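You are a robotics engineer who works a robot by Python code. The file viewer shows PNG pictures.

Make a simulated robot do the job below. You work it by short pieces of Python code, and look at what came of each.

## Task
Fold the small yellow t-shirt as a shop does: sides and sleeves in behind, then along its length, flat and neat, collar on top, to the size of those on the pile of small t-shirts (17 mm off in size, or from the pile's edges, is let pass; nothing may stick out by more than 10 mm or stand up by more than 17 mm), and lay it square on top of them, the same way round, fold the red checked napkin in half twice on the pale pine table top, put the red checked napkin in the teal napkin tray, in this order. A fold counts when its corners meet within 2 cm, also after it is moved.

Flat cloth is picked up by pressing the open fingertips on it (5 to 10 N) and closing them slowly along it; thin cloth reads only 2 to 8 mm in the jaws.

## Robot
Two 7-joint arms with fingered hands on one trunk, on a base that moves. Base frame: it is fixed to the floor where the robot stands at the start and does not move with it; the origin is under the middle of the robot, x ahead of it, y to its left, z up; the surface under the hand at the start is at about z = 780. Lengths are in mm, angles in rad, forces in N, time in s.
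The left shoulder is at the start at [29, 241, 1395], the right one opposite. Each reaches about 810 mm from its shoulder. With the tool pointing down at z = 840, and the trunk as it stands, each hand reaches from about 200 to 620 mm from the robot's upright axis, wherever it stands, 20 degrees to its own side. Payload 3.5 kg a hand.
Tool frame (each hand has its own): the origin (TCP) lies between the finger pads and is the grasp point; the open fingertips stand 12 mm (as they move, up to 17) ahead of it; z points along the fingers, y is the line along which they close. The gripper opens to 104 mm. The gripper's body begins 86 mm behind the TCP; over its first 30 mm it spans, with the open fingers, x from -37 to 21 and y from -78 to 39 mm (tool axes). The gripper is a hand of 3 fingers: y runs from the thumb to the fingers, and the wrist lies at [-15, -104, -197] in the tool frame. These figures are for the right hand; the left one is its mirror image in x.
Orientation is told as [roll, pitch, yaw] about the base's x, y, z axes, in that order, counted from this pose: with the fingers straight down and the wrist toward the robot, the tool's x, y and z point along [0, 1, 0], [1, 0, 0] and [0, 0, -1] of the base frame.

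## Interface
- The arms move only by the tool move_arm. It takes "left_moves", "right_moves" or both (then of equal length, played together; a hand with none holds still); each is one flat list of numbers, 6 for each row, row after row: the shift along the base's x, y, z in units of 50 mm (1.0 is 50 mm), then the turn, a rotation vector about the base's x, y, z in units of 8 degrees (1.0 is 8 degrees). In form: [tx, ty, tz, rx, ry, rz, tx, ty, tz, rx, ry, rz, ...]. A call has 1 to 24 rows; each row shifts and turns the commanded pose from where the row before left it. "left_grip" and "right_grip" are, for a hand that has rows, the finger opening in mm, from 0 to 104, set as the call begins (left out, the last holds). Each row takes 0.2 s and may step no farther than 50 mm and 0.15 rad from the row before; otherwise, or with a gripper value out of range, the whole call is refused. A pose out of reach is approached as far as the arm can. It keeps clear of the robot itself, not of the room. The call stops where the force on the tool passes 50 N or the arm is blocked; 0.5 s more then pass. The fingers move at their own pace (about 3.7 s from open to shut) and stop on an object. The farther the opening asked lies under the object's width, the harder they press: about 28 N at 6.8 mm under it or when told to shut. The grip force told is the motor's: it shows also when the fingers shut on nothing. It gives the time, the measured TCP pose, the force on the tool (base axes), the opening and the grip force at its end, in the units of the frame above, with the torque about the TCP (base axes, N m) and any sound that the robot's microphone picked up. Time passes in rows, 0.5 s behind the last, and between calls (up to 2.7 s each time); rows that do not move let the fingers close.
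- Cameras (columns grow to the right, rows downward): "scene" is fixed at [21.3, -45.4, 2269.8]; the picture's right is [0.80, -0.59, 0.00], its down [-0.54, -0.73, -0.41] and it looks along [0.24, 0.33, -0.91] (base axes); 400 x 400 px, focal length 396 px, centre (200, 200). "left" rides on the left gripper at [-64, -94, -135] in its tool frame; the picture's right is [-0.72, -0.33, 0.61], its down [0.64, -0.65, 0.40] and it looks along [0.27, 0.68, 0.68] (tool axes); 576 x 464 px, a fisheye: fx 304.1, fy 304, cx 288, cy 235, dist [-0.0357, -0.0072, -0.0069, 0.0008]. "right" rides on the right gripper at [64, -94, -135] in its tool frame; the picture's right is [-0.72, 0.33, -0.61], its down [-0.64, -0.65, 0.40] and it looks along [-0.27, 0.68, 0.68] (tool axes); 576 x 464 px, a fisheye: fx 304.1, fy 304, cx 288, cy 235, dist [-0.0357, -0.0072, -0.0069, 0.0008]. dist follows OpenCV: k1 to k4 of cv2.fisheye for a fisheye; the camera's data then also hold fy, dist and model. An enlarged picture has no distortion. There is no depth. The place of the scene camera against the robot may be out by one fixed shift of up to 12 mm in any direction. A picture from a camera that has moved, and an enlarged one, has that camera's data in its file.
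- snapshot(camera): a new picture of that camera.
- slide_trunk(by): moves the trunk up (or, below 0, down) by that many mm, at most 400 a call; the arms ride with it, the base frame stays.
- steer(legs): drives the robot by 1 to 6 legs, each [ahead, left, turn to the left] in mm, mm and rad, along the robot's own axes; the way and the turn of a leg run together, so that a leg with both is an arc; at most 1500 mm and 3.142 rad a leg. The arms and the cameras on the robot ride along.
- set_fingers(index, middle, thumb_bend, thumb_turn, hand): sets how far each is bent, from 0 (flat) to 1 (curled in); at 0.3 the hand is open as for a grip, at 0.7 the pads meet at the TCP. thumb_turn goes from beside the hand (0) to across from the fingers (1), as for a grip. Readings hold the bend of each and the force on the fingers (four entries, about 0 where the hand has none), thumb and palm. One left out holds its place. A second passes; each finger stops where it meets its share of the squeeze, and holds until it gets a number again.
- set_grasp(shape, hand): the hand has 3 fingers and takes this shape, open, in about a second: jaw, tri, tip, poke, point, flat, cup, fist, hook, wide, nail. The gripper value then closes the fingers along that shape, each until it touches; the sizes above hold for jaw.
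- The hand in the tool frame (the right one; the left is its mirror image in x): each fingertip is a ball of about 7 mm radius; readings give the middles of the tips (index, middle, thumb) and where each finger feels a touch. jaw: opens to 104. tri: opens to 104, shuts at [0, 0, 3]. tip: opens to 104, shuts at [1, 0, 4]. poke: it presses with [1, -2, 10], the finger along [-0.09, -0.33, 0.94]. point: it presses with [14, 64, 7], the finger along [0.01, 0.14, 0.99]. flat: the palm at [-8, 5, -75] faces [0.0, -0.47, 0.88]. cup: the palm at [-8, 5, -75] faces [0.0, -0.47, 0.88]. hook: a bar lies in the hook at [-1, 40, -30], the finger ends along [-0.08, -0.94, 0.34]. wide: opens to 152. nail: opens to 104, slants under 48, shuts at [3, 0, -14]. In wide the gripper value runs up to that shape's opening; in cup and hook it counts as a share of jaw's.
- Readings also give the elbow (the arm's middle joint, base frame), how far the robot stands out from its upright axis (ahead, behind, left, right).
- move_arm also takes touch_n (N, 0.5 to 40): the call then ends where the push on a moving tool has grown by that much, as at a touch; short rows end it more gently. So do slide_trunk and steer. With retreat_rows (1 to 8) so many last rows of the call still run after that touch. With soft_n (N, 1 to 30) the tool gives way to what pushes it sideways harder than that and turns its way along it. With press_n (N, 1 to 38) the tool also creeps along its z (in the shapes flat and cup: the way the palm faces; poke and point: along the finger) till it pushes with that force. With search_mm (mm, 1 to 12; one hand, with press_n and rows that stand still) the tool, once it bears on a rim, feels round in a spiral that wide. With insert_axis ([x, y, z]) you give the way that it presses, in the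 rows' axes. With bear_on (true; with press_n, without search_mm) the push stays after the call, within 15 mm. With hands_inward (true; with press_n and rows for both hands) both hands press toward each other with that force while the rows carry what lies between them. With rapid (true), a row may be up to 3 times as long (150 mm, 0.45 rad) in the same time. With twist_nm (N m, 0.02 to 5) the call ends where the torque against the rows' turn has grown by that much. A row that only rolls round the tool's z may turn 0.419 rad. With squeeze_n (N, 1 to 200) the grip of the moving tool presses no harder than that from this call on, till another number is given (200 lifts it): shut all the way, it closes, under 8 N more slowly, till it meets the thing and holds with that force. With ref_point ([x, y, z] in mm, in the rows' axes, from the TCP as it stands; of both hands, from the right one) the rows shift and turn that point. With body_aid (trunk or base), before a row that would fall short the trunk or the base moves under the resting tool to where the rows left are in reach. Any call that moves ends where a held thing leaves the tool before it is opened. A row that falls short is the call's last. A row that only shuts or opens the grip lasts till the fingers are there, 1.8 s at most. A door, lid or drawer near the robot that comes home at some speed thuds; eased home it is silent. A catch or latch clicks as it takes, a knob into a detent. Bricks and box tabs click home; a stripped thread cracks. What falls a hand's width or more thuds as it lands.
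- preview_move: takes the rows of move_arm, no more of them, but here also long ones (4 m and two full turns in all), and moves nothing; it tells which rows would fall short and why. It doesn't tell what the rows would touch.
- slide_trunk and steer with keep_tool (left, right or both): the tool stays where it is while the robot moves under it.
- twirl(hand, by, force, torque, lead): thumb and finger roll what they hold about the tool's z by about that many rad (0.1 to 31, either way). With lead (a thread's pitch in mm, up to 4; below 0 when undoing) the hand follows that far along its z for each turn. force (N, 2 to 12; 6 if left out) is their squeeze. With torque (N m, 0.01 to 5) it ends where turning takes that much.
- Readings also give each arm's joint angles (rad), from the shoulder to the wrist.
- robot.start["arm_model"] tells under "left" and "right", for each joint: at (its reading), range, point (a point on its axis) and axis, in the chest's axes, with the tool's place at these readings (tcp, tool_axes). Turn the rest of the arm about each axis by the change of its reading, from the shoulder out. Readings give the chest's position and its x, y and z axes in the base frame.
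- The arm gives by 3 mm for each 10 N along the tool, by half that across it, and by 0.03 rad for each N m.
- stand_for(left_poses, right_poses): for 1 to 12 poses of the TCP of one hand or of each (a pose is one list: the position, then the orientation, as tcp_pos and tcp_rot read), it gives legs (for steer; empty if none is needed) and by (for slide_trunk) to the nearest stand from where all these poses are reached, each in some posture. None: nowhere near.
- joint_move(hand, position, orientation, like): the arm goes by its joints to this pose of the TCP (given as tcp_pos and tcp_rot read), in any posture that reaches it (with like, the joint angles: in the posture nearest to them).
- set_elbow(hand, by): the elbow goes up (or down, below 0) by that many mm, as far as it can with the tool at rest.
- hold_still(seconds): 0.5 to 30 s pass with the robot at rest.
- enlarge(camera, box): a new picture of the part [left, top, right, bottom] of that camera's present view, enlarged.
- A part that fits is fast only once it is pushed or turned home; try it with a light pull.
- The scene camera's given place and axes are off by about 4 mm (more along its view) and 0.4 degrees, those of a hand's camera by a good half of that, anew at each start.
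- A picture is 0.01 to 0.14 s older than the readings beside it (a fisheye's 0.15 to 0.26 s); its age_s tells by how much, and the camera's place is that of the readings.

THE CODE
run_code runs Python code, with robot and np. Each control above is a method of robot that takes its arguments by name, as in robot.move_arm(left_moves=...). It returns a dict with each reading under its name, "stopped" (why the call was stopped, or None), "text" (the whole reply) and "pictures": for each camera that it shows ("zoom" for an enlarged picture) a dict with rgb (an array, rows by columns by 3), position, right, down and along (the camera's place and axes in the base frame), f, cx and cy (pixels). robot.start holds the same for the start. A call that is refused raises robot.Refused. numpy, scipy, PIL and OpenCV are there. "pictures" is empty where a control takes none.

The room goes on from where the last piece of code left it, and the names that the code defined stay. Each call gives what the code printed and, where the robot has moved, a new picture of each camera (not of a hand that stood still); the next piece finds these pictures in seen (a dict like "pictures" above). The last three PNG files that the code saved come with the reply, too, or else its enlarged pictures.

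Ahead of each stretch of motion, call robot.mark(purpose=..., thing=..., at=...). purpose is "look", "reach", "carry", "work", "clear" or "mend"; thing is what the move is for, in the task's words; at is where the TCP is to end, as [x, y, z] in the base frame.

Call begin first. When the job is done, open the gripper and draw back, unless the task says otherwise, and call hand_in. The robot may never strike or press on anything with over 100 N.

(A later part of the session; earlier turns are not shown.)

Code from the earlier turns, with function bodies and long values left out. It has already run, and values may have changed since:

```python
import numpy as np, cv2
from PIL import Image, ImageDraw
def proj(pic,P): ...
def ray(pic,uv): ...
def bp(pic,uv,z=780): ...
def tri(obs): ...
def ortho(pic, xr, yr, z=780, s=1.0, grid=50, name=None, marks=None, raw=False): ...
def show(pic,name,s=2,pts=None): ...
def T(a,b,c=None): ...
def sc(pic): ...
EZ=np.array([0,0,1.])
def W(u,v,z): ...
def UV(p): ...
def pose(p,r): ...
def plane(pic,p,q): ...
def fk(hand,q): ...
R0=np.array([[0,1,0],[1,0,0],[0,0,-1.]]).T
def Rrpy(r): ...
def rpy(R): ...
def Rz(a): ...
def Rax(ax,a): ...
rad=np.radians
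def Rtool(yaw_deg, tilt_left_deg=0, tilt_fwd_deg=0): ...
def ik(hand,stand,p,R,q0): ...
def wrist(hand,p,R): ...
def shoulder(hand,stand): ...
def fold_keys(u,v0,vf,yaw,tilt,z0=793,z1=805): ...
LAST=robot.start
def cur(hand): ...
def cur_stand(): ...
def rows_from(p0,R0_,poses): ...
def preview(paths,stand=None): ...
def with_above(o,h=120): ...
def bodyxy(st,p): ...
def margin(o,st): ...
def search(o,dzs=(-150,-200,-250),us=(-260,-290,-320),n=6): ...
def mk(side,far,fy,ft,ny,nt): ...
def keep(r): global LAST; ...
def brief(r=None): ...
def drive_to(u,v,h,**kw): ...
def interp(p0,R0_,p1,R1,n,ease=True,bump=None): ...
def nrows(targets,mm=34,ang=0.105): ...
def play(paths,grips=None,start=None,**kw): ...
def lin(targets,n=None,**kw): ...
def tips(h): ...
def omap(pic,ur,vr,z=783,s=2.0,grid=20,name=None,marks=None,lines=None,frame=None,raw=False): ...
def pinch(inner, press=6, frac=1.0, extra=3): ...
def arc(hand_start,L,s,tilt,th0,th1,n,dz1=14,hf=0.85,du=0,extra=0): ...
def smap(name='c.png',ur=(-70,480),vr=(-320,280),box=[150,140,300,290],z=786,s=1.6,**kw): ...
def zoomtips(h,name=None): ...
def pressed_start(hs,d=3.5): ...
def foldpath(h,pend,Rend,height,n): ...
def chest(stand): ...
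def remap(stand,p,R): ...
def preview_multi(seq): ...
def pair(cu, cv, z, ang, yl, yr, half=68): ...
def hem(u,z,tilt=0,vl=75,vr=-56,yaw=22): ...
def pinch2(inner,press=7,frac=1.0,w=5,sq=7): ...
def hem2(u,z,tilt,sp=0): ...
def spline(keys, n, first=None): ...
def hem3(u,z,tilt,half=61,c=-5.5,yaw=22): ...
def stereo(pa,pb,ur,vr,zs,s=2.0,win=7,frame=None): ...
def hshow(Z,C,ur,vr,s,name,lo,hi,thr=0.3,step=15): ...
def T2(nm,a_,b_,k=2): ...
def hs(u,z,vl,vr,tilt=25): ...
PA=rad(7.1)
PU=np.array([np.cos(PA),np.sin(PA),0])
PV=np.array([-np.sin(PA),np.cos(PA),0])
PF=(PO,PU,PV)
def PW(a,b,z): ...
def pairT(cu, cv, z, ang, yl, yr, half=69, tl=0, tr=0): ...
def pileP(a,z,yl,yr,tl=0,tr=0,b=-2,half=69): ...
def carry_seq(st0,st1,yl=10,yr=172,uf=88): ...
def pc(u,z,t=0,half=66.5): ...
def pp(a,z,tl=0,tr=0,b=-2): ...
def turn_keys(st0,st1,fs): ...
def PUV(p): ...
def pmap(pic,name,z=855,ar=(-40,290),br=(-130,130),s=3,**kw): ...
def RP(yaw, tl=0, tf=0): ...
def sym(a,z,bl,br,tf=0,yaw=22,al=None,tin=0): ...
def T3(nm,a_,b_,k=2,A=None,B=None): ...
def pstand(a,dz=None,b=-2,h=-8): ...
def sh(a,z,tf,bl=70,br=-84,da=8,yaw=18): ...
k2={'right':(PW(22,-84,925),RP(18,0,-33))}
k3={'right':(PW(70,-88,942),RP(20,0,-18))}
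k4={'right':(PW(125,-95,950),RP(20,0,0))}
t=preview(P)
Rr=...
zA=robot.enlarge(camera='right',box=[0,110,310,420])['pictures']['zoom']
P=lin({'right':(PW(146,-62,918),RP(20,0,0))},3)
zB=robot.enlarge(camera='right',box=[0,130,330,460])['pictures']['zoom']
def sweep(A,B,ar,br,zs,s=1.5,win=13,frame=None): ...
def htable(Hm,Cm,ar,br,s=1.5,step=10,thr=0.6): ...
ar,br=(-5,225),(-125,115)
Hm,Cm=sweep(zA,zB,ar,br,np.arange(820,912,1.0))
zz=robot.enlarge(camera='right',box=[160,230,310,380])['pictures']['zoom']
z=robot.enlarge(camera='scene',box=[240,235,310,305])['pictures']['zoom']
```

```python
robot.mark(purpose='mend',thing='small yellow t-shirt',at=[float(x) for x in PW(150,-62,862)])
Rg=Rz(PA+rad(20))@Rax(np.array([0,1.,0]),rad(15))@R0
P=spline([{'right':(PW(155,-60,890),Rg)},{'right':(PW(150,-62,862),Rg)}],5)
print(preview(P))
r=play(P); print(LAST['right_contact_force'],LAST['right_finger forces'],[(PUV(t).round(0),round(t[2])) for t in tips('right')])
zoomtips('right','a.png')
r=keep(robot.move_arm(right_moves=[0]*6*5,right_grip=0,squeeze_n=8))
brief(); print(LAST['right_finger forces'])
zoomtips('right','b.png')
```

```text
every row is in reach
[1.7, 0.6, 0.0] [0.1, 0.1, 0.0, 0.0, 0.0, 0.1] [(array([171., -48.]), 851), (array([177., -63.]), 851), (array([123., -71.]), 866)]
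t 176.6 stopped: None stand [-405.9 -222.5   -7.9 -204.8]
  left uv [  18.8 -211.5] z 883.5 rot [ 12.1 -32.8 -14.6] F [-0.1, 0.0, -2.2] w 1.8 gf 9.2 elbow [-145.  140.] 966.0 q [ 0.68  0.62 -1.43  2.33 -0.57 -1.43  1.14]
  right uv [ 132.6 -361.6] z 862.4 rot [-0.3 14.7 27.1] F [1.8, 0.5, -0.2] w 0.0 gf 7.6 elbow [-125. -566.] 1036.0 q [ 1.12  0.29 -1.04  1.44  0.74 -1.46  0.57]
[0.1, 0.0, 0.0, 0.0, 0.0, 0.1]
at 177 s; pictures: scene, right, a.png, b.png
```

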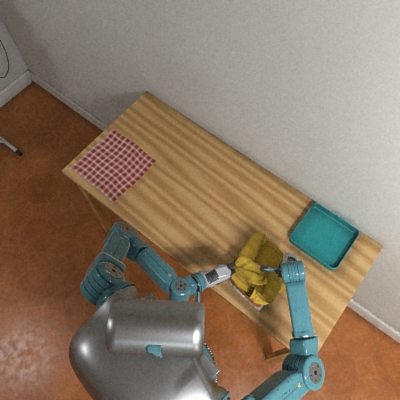

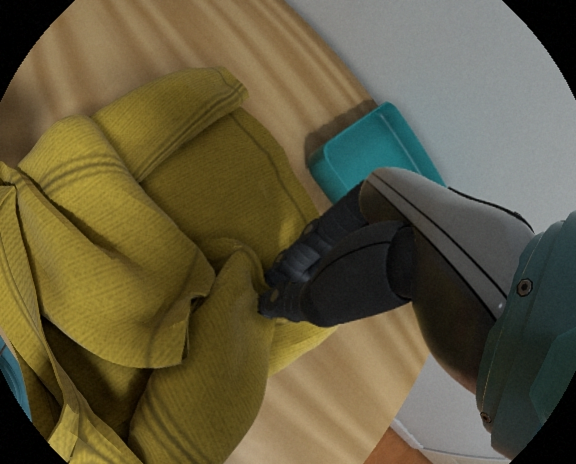

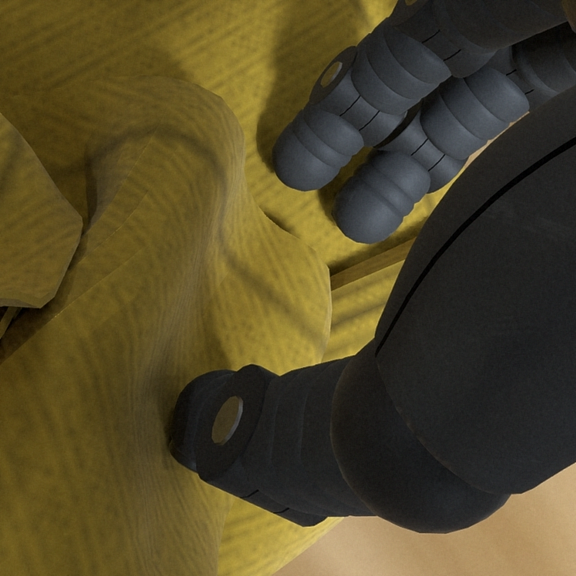

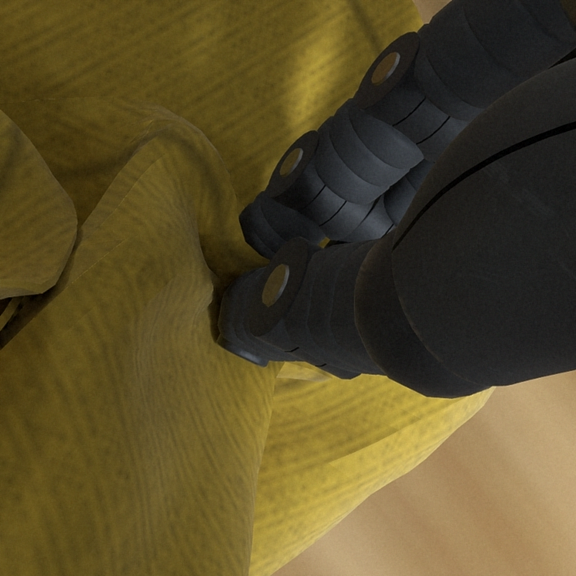

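```python
zC=robot.enlarge(camera='right',box=[150,200,300,350])['pictures']['zoom']; show(zC,'a.png')
ar,br=(95,205),(-95,25)
Hm,Cm=sweep(zz,zC,ar,br,np.arange(825,900,0.5),s=3,win=20); htable(Hm,Cm,ar,br,s=3,thr=0.45)
I1=omap(zz,ar,br,z=865,s=4,grid=10,frame=PF); I2=omap(zC,ar,br,z=865,s=4,grid=10,frame=PF)
I=Image.new('RGB',(I1.width*2,I1.height)); I.paste(I1,(0,0)); I.paste(I2,(I1.width,0)); I.save('b.png')
```

```text
20   10    0  -10  -20  -30  -40  -50  -60  -70  -80  -90
 200    .    .    .    .    .    .    .    .    .    .    .    .
 190    .    .    .    .    .  850    .    .    .    .    .    .
 180    .    .    .    .  854    .    .    .    .    .    .    .
 170    .    .    .    .  854    .    .    .    .    .    .    .
 160    .    .    .  848    .    .    .    .    .    .    .    .
 150    .    .    .  845    .    .    .    .    .    .    .    .
 140    .    .  847  847    .    .    .    .    .    .    .    .
 130    .    .    .    .  857  861  844  828    .    .    .    .
 120    .    .    .  863  860  864    .  852    .    .    .    .
 110    .    .    .    .  865  870  874    .  844    .    .    .
 100    .    .    .    .    .  870    .  852    .    .    .    .
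at 177 s; pictures: a.png, b.png
```

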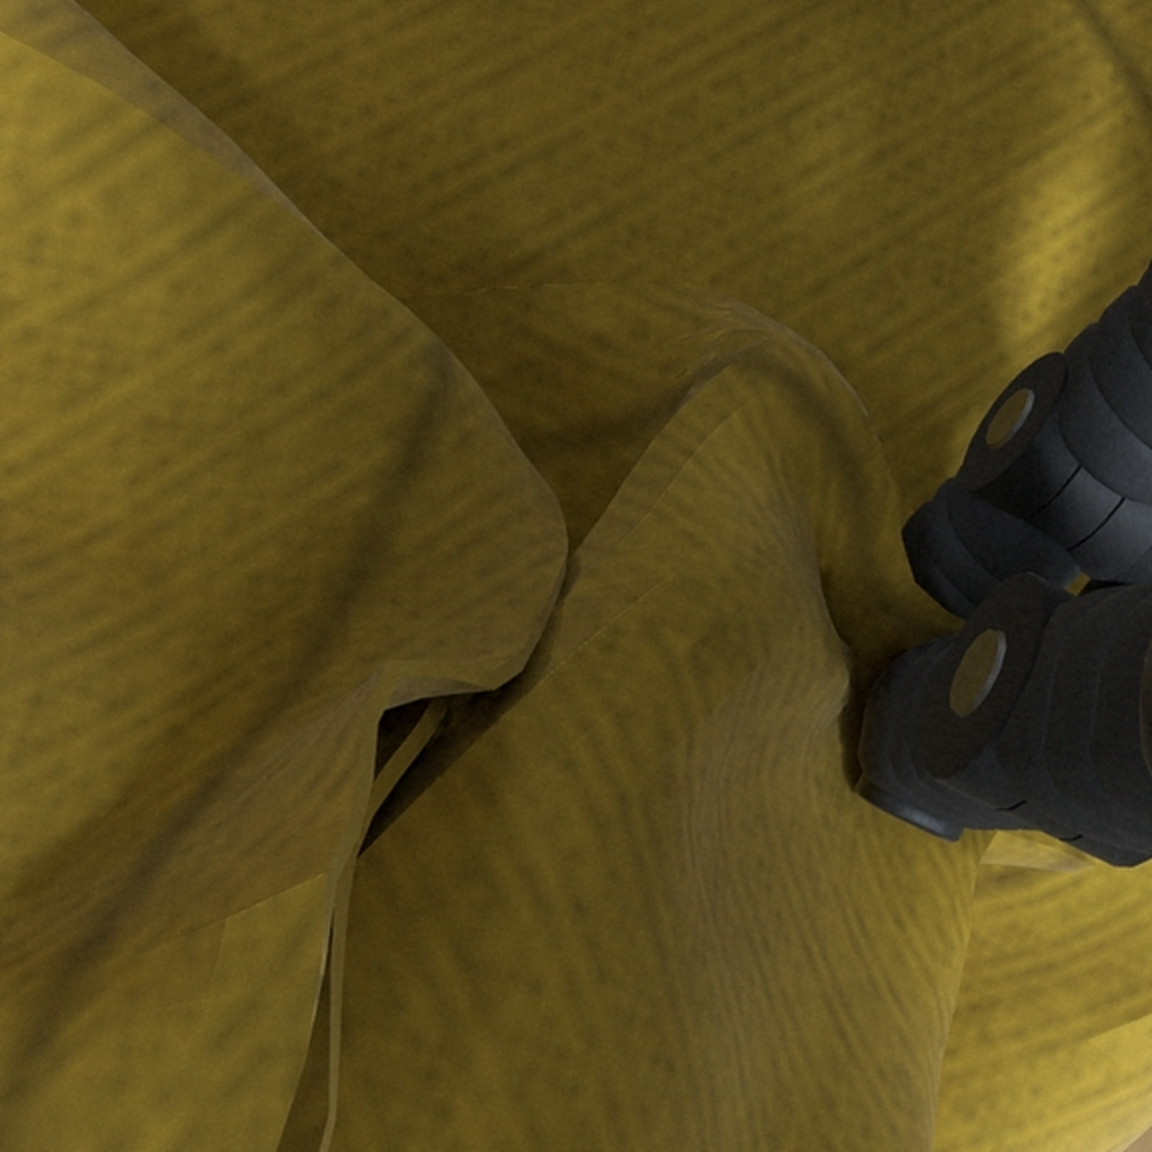

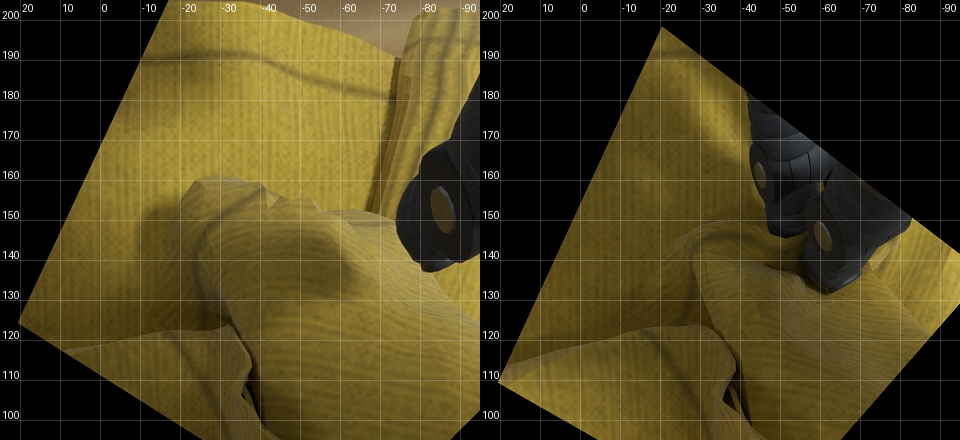

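```python
robot.mark(purpose='mend',thing='small yellow t-shirt',at=[float(x) for x in PW(143,-44,854)])
P=spline([{'right':(PW(150,-58,884),Rz(PA+rad(20))@Rax(np.array([0,1.,0]),rad(8))@R0)},{'right':(PW(145,-46,886),RP(20,0,0))},{'right':(PW(143,-44,855),RP(20,0,0))}],8)
print(preview(P))
r=play(P,grips={'right':38}); print(LAST['right_contact_force'],LAST['right_finger forces'],[(PUV(t).round(0),round(t[2])) for t in tips('right')])
zC=robot.enlarge(camera='right',box=[170,200,340,370])['pictures']['zoom']; show(zC,'a.png')
```

```text
every row is in reach
[1.0, -0.3, 0.9] [0.0, 0.0, 0.0, 0.0, 0.0, 0.0] [(array([165., -31.]), 851), (array([171., -45.]), 851), (array([118., -54.]), 852)]
at 179 s; pictures: scene, right, a.png
```

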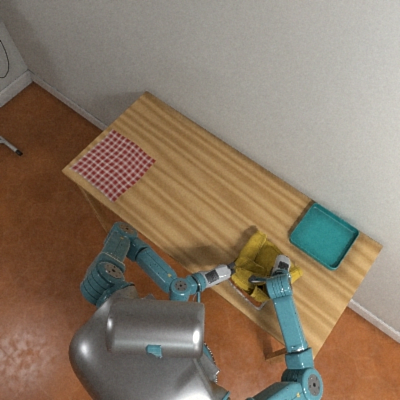

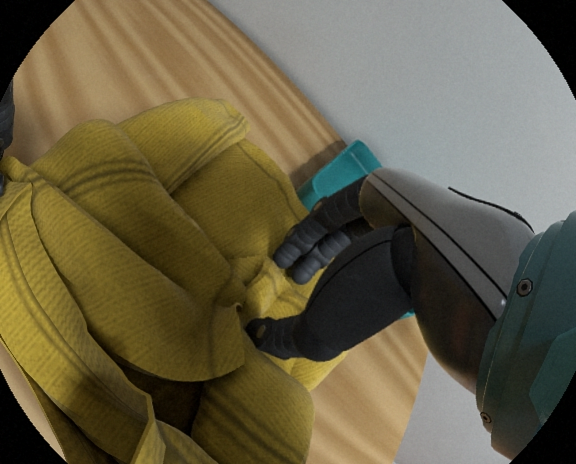

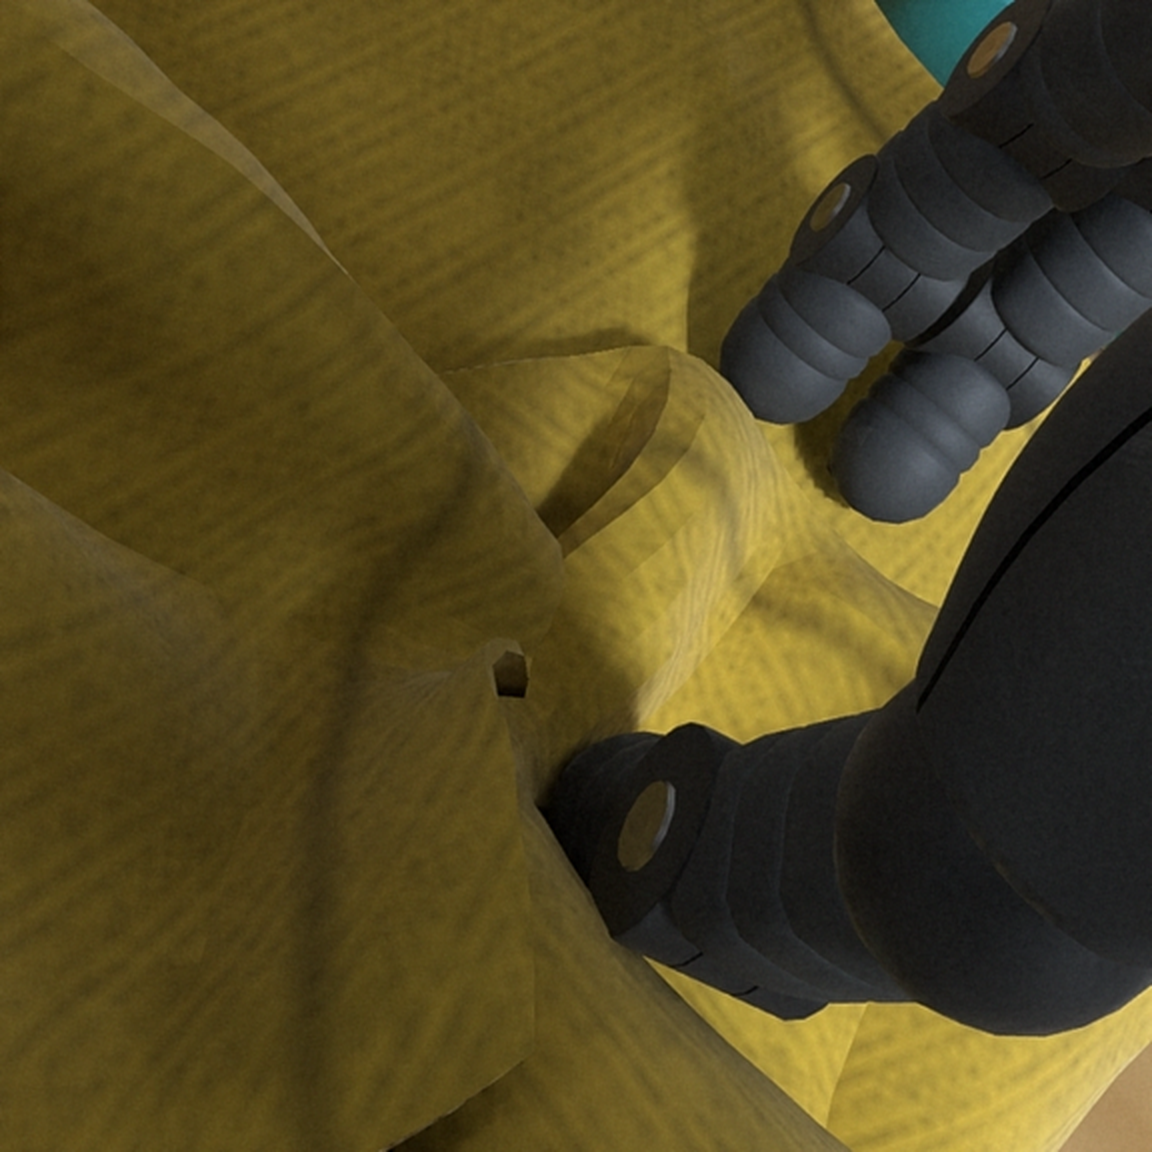

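```python
p0,R0_=cur('right'); d=R0_[:,1]
P={'right':[(p0+d*1.0*(i+1)-EZ*min(2.0,0.7*(i+1)),R0_) for i in range(6)]+[(p0+d*6-2*EZ,R0_)]}
r=play(P,grips={'right':0},squeeze_n=8)
brief(); print(LAST['right_finger forces'])
zC=robot.enlarge(camera='right',box=[170,200,340,370])['pictures']['zoom']; show(zC,'a.png')
```

```text
t 181.3 stopped: None stand [-405.9 -222.5   -7.9 -204.4]
  left uv [  18.7 -211.5] z 883.5 rot [ 12.1 -32.8 -14.6] F [0.0, 0.2, -2.3] w 1.8 gf 8.8 elbow [-145.  140.] 966.0 q [ 0.68  0.62 -1.43  2.33 -0.57 -1.43  1.14]
  right uv [ 134.6 -341.1] z 853.1 rot [ 0.   0.  27.3] F [0.3, -1.5, -0.3] w 0.0 gf 5.3 elbow [-151. -582.] 1010.0 q [ 1.01  0.36 -1.08  1.65  0.5  -1.28  0.72]
[0.0, 0.0, 0.1, 0.0, 0.1, 0.0]
at 181 s; pictures: scene, right, a.png
```

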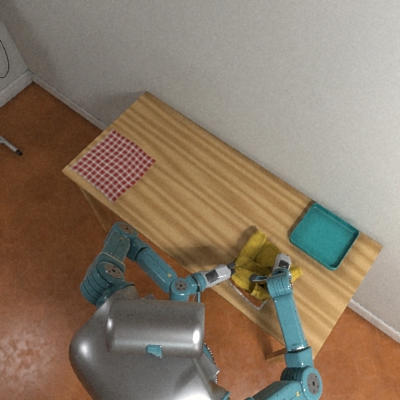

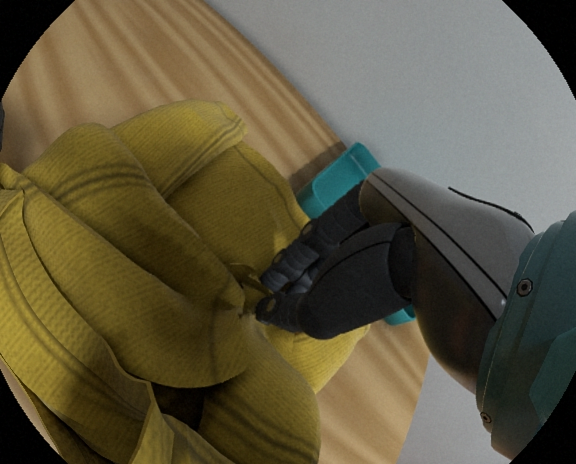

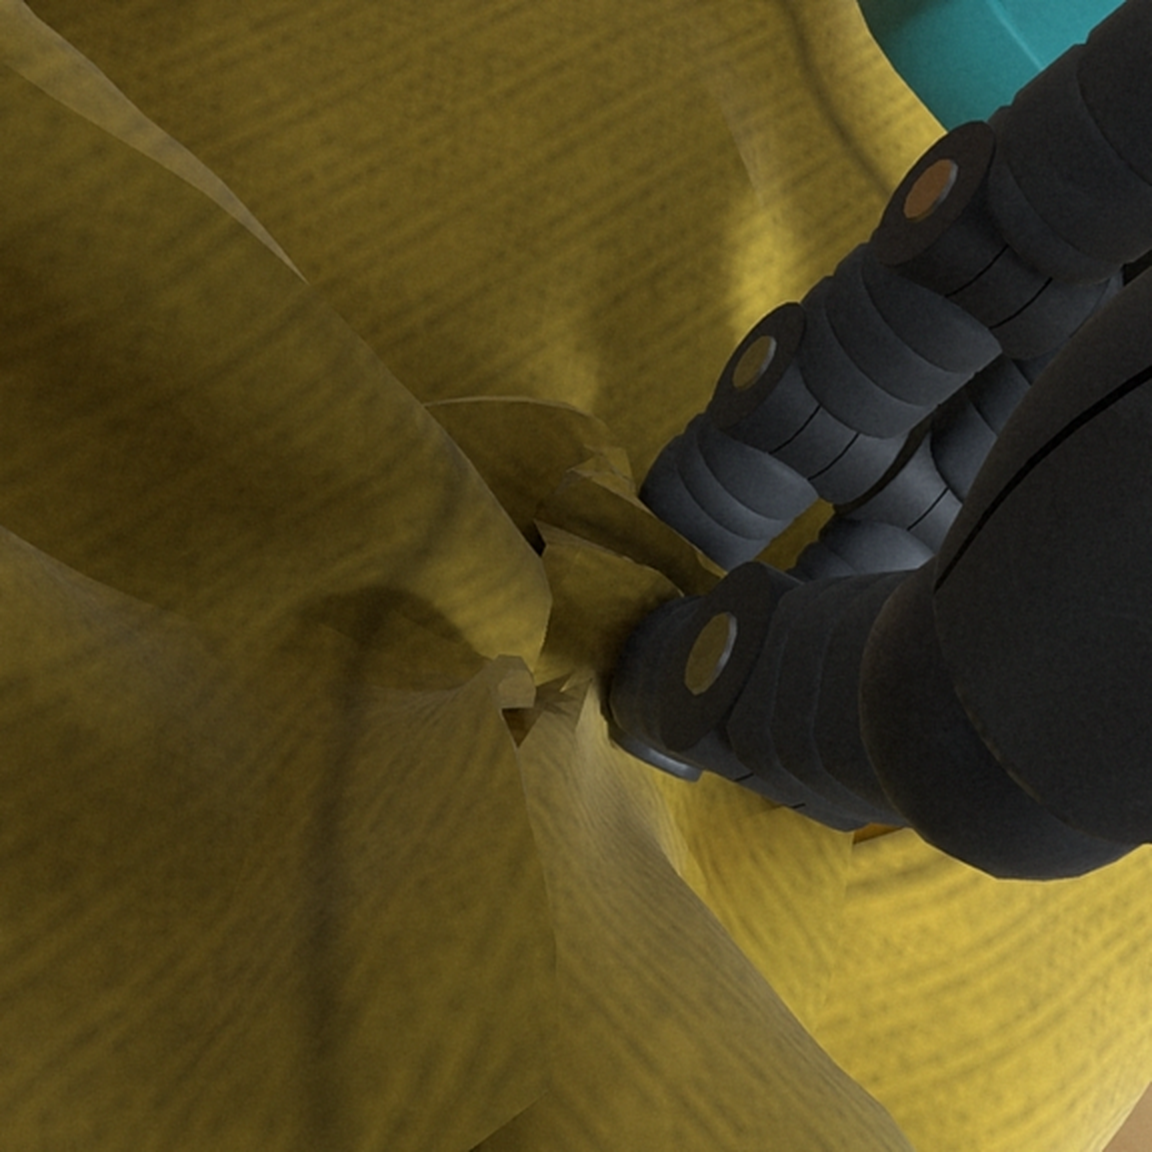

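```python
robot.mark(purpose='mend',thing='small yellow t-shirt',at=[float(x) for x in PW(120,35,900)])
P=spline([{'right':(PW(149,-42,880),RP(24,0,0))},{'right':(PW(140,-25,915),RP(35,0,0))}],5)
print(preview(P)); r=play(P,squeeze_n=9)
brief()
Rr=robot.snapshot(camera='right')['pictures']['right']; show(Rr,'r.png')
z=robot.enlarge(camera='scene',box=[225,220,315,310])['pictures']['zoom']; show(z,'s.png',s=2)
```

```text
every row is in reach
t 182.8 stopped: None stand [-405.9 -222.5   -7.9 -204.4]
  left uv [  18.8 -211.5] z 883.4 rot [ 12.1 -32.8 -14.6] F [0.1, 0.1, -2.1] w 1.8 gf 9.4 elbow [-145.  140.] 966.0 q [ 0.68  0.62 -1.43  2.33 -0.57 -1.43  1.14]
  right uv [ 128.5 -324.3] z 914.3 rot [-0.1 -0.1 42.2] F [0.6, -0.4, -0.6] w 0.0 gf 8.8 elbow [-133. -590.] 1039.0 q [ 1.12  0.38 -1.04  1.7   0.74 -1.31  0.47]
at 183 s; pictures: scene, right, r.png, s.png
```

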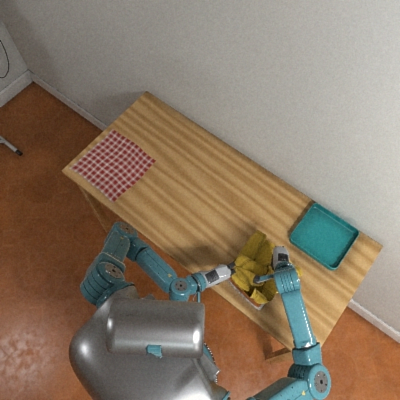

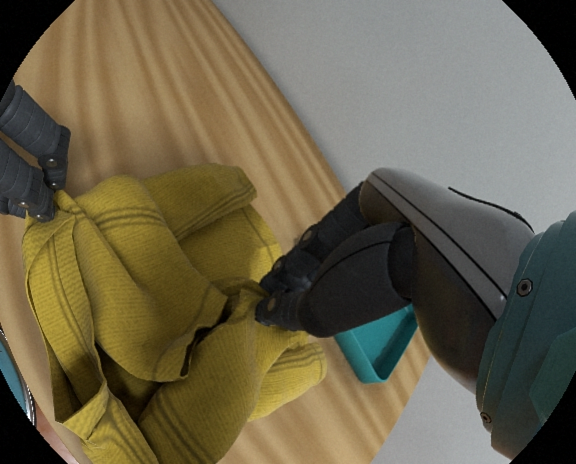

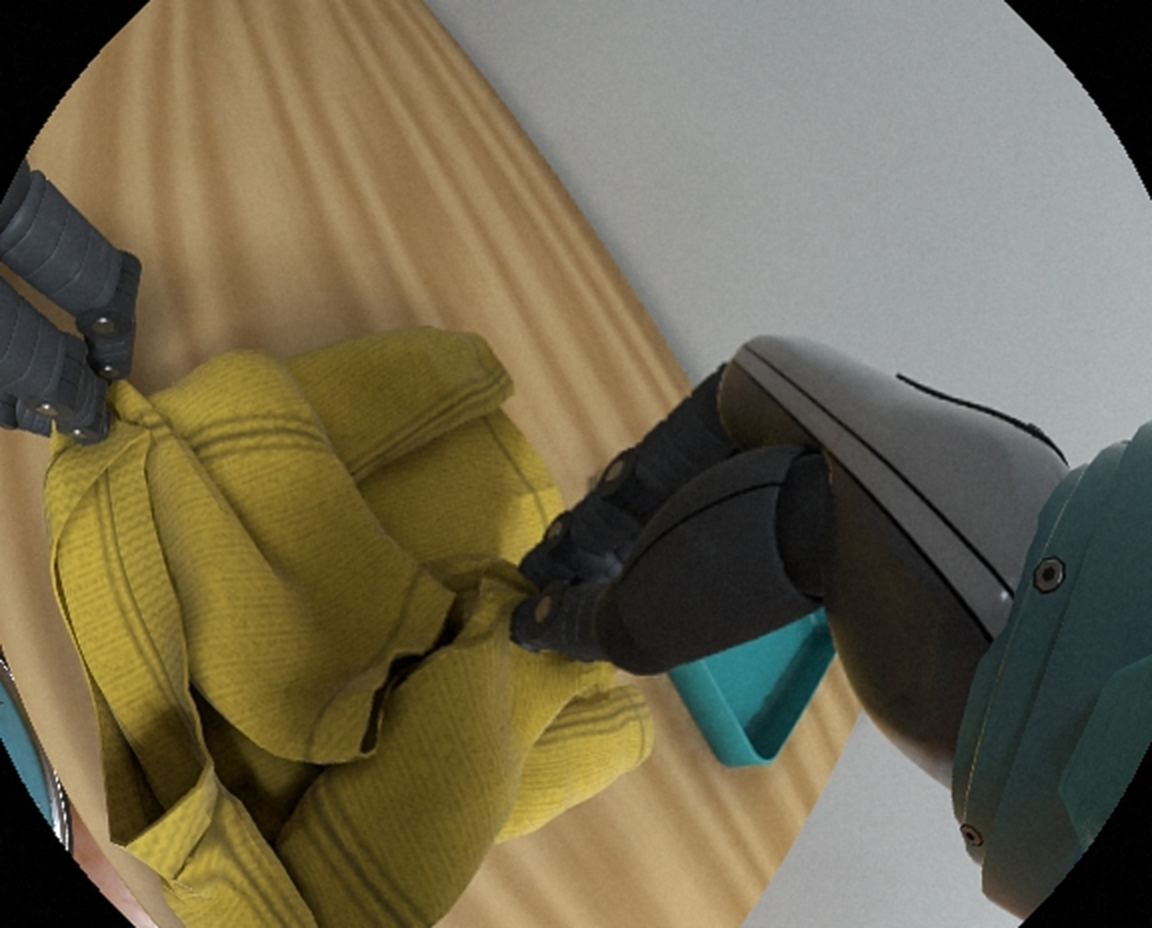

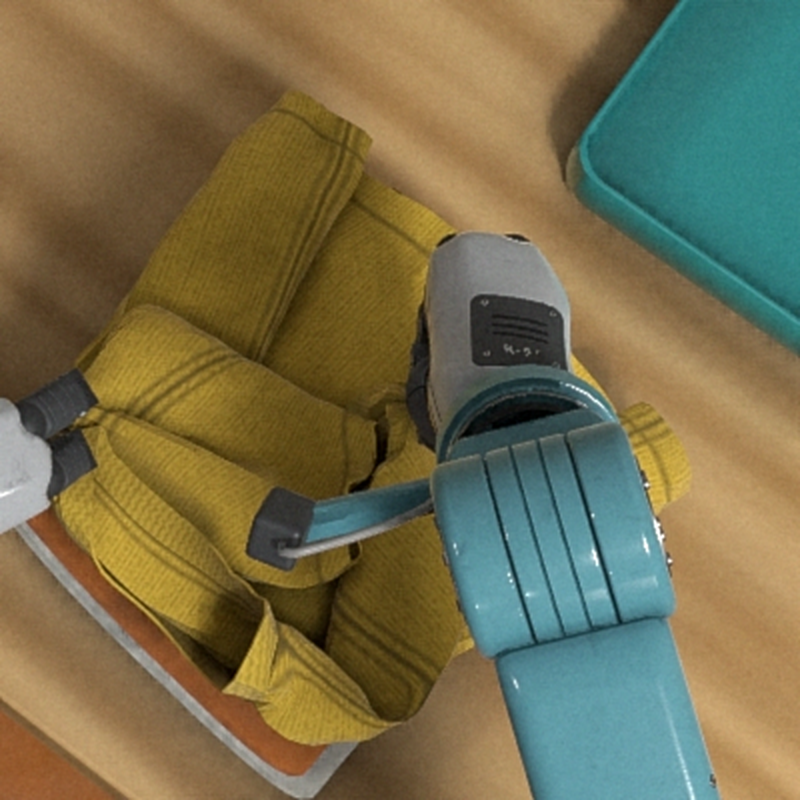

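```python
P=spline([{'right':(PW(146,-2,885),RP(48,0,0))},{'right':(PW(143,28,868),RP(58,5,0))}],6)
print(preview(P)); r=play(P,squeeze_n=9)
brief()
Rr=robot.snapshot(camera='right')['pictures']['right']; show(Rr,'r.png')
z=robot.enlarge(camera='scene',box=[225,220,315,310])['pictures']['zoom']; show(z,'s.png',s=2)
pmap(sc(z),'m.png',z=875,ar=(-40,250),br=(-140,140))
```

```text
every row is in reach
t 184.5 stopped: None stand [-405.9 -222.5   -7.9 -204.4]
  left uv [  18.6 -211.6] z 883.5 rot [ 12.1 -32.8 -14.6] F [-0.1, 0.0, -2.4] w 1.8 gf 9.2 elbow [-145.  140.] 966.0 q [ 0.68  0.62 -1.43  2.33 -0.57 -1.43  1.14]
  right uv [ 138.5 -271.3] z 869.1 rot [-2.8  4.3 64.8] F [0.5, -0.6, -0.8] w 0.0 gf 8.6 elbow [-112. -540.] 1043.0 q [ 1.17  0.2  -1.13  1.38  0.94 -1.17 -0.01]
at 185 s; pictures: scene, right, r.png, s.png, m.png
```

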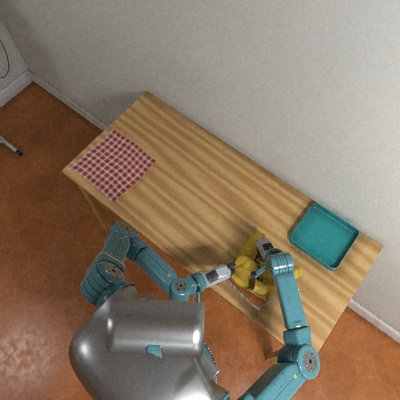

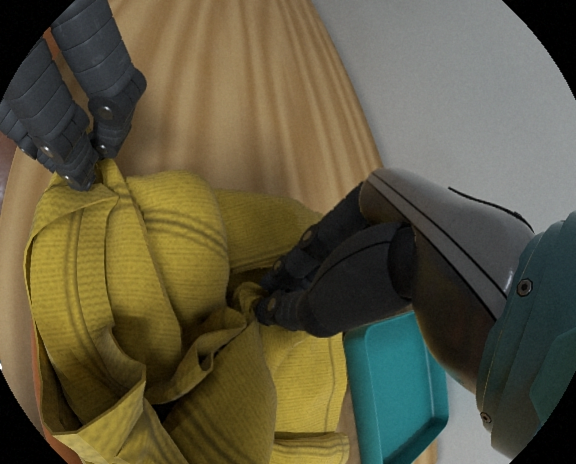

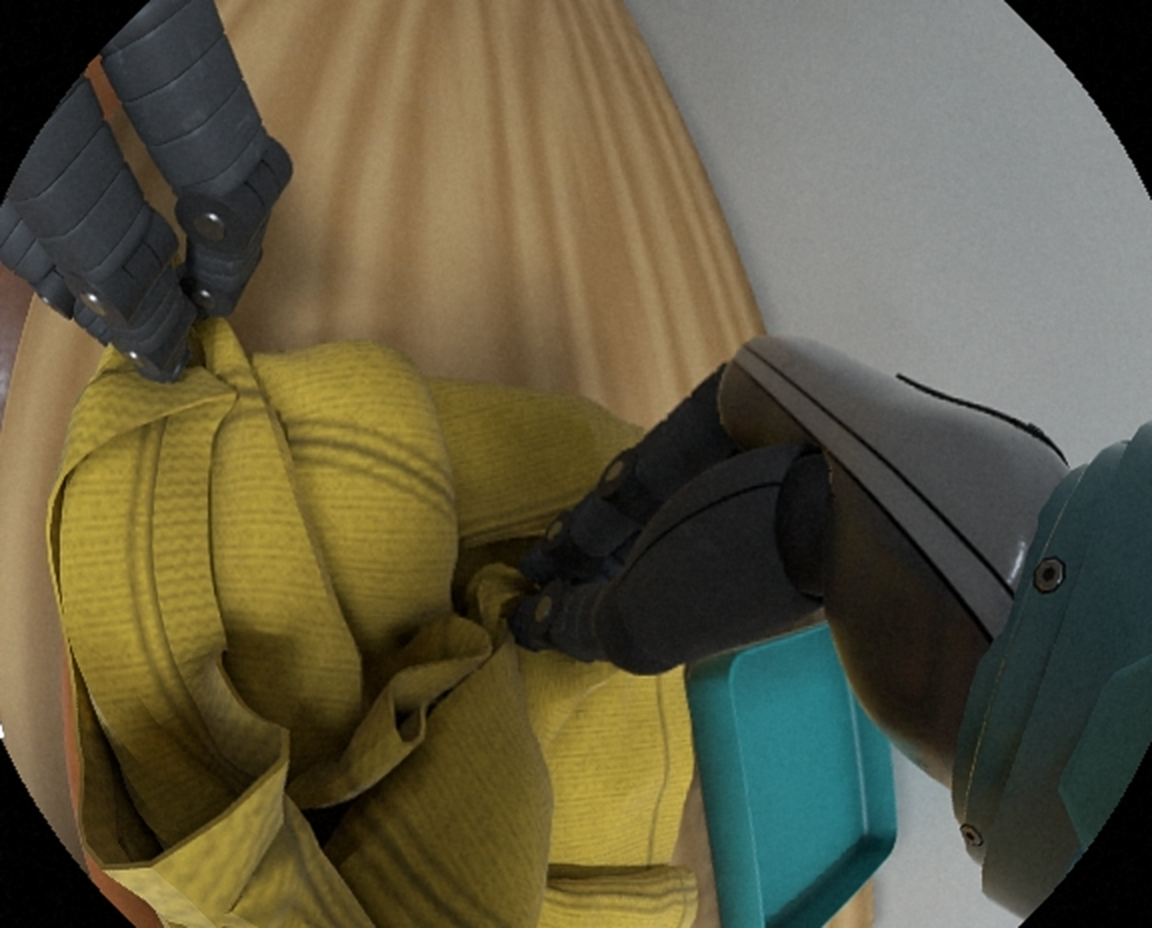

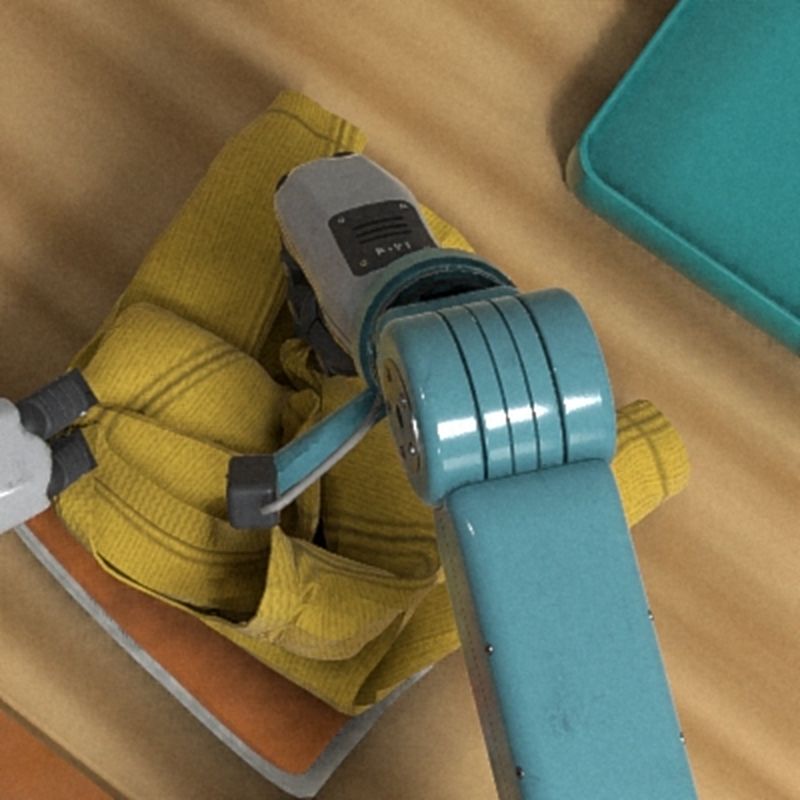

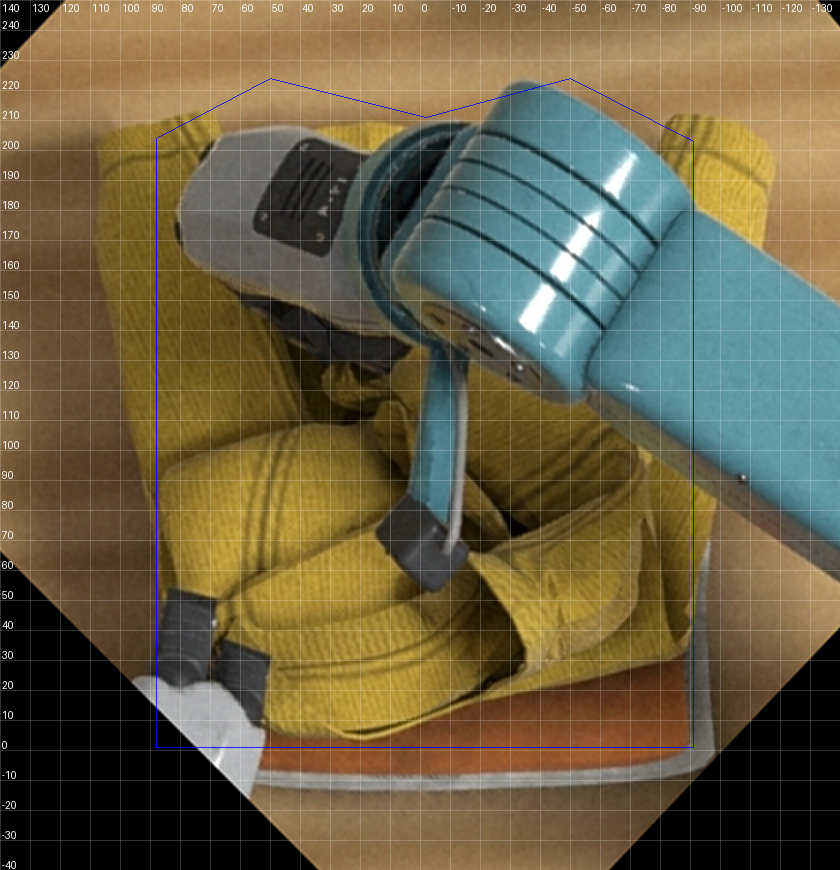

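```python
def RL(yaw,lean,side=0): return Rz(PA+rad(yaw))@Rax(np.array([0,1.,0]),rad(lean))@Rax(np.array([1.,0,0]),-rad(side))@R0
p0,R0_=cur('right')
P={'right':[(p0-3*EZ,R0_),(p0-6*EZ,R0_),(p0-6*EZ,R0_)]+spline([{'right':(PW(148,30,890),RL(57,0))},{'right':(PW(178,22,915),RL(55,-12))}],6,first={'right':(p0-6*EZ,R0_)})['right']}
robot.mark(purpose='mend',thing='small yellow t-shirt',at=[float(x) for x in PW(200,60,862)])
t=preview(P); print(t)
if 'every row' in t:
    r=play(P,grips={'right':24})
    brief()
    RA=robot.snapshot(camera='right')['pictures']['right']; show(RA,'r.png')
    zA=robot.enlarge(camera='right',box=[130,120,350,340])['pictures']['zoom']; show(zA,'a.png')
    z=robot.enlarge(camera='scene',box=[225,220,315,310])['pictures']['zoom']; show(z,'s.png',s=2)
```

```text
every row is in reach
t 187.0 stopped: None stand [-405.9 -222.5   -7.9 -205.1]
  left uv [  18.8 -211.5] z 883.4 rot [ 12.1 -32.8 -14.6] F [-0.3, 0.0, -2.0] w 1.8 gf 9.0 elbow [-145.  140.] 966.0 q [ 0.68  0.62 -1.43  2.34 -0.57 -1.43  1.14]
  right uv [ 172. -283.] z 914.1 rot [  0.4 -11.8  61.9] F [-0.5, -1.0, -0.8] w 22.2 gf 0.0 elbow [-127. -573.] 1037.0 q [ 1.12  0.31 -1.02  1.46  1.01 -0.96 -0.05]
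at 187 s; pictures: scene, right, r.png, a.png, s.png
```

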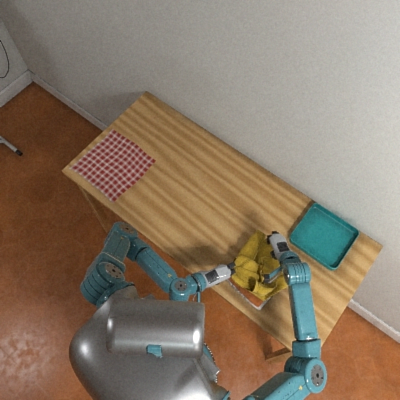

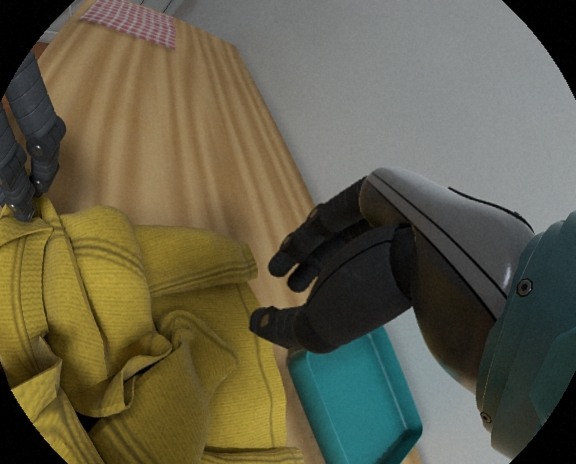

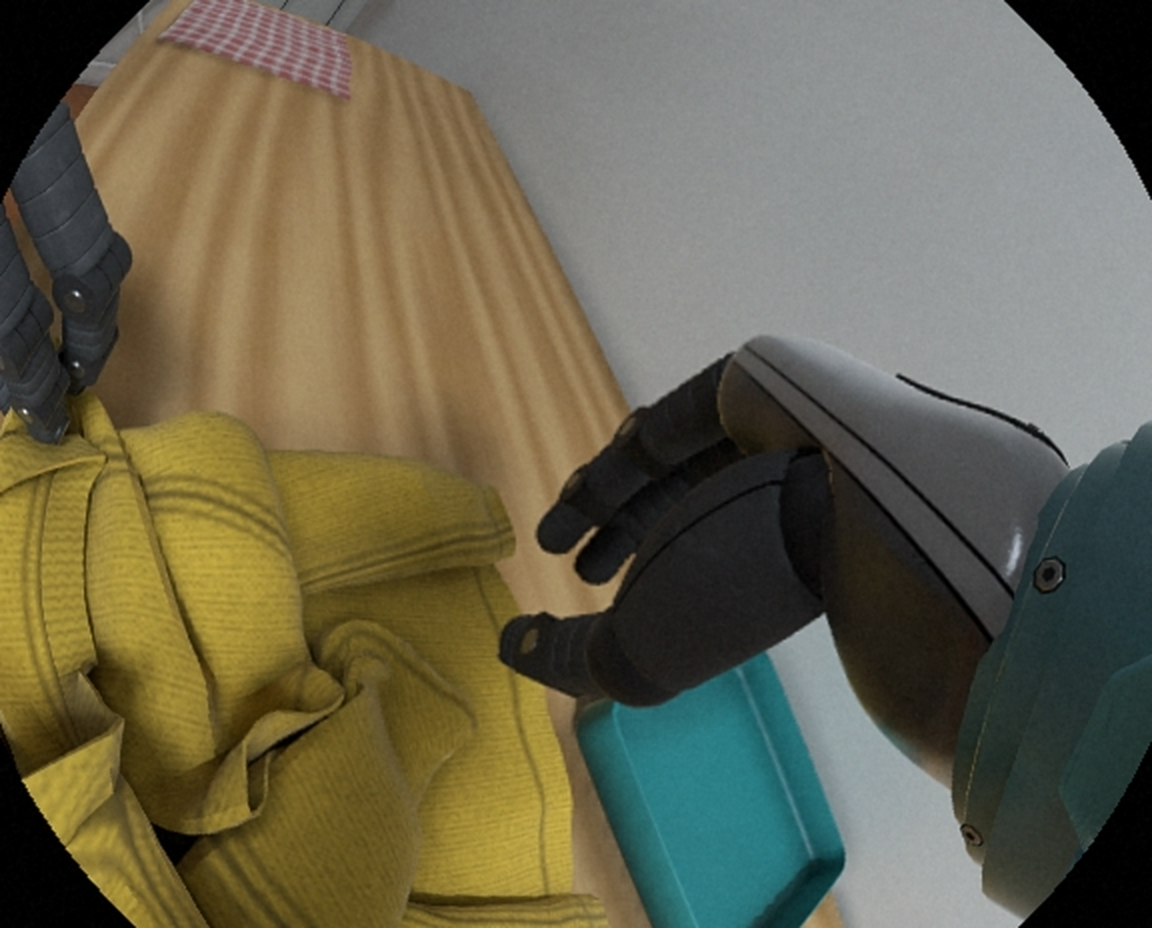

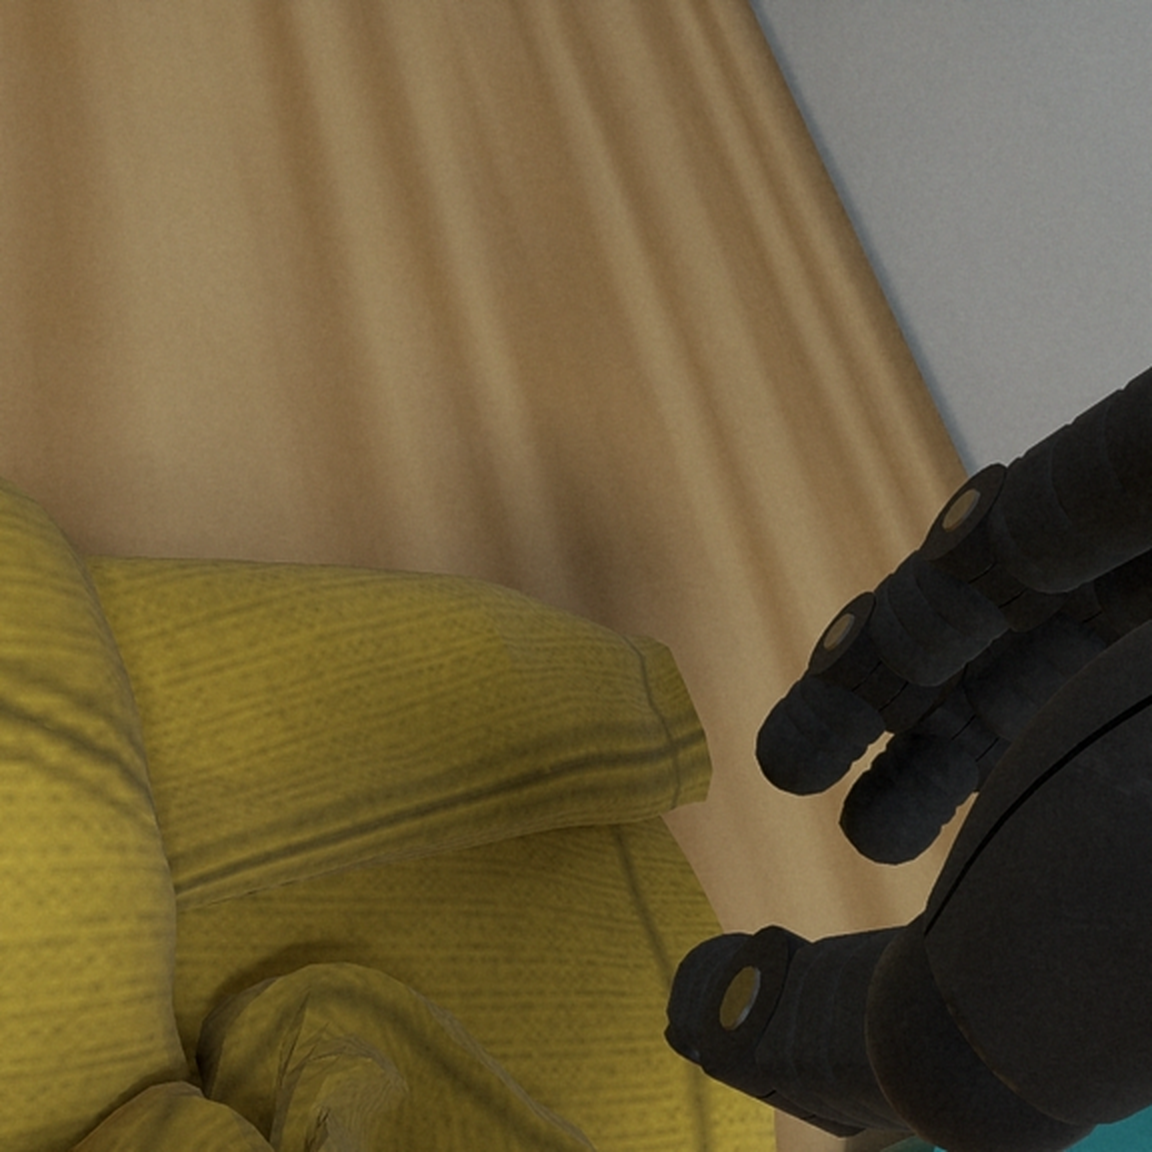

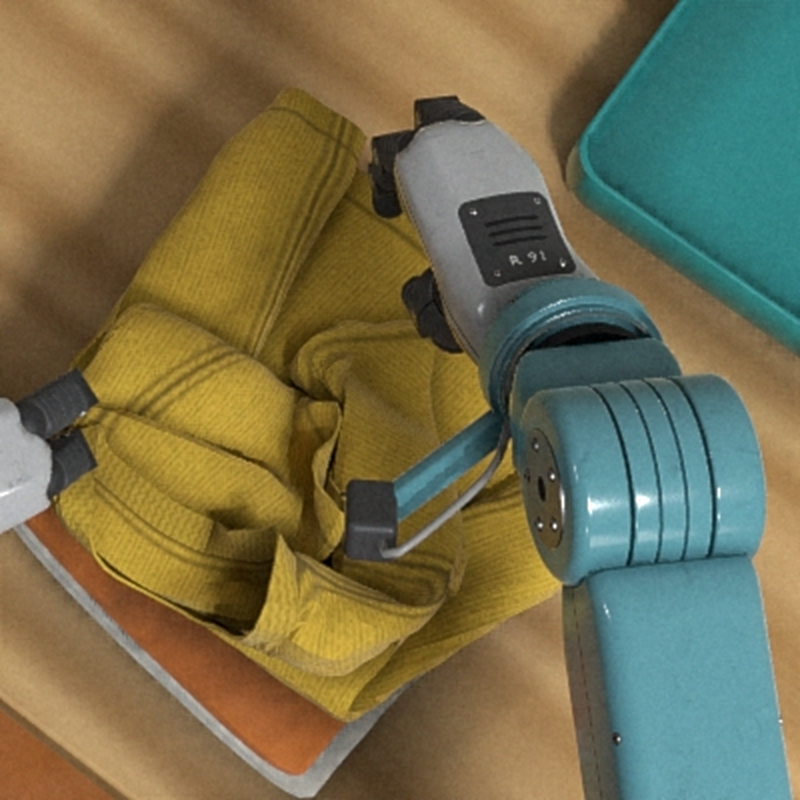

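```python
zs_=sc(z); zs_['position']=zs_['position']+PV*4+PU*0
T3('corner',(708,798),(372,146),A=zA,B=zs_)
T3('seam x stitch',(676,745),(345,138),A=zA,B=zs_)
T3('outer corner',(668,647),(290,90),A=zA,B=zs_)
T3('corner B',(708,798),(767,146),A=zA,B=zB)
I1=omap(zA,(100,240),(0,125),z=848,s=4,grid=10,frame=PF); I2=omap(zs_,(100,240),(0,125),z=848,s=4,grid=10,frame=PF); I3=omap(zB,(100,240),(0,125),z=848,s=4,grid=10,frame=PF)
I=Image.new('RGB',(I1.width*3,I1.height)); I.paste(I1,(0,0)); I.paste(I2,(I1.width,0)); I.paste(I3,(2*I1.width,0)); I.save('b.png')
print(PUV(zA['position']),zA['position'][2],PUV(zB['position']),zB['position'][2])
```

```text
corner [221.2  70. ] 852.6 [2.8 2.8]
seam x stitch [215.5  80.4] 853.1 [2.8 2.8]
outer corner [219.4 109.5] 848.8 [6.9 6.9]
corner B [219.9  67.5] 853.0 [2.2 2.2]
[ 56.89977284 -39.93915185] 1026.9 [ 34.50839143 -32.8169304 ] 1051.3
at 187 s; pictures: b.png
```

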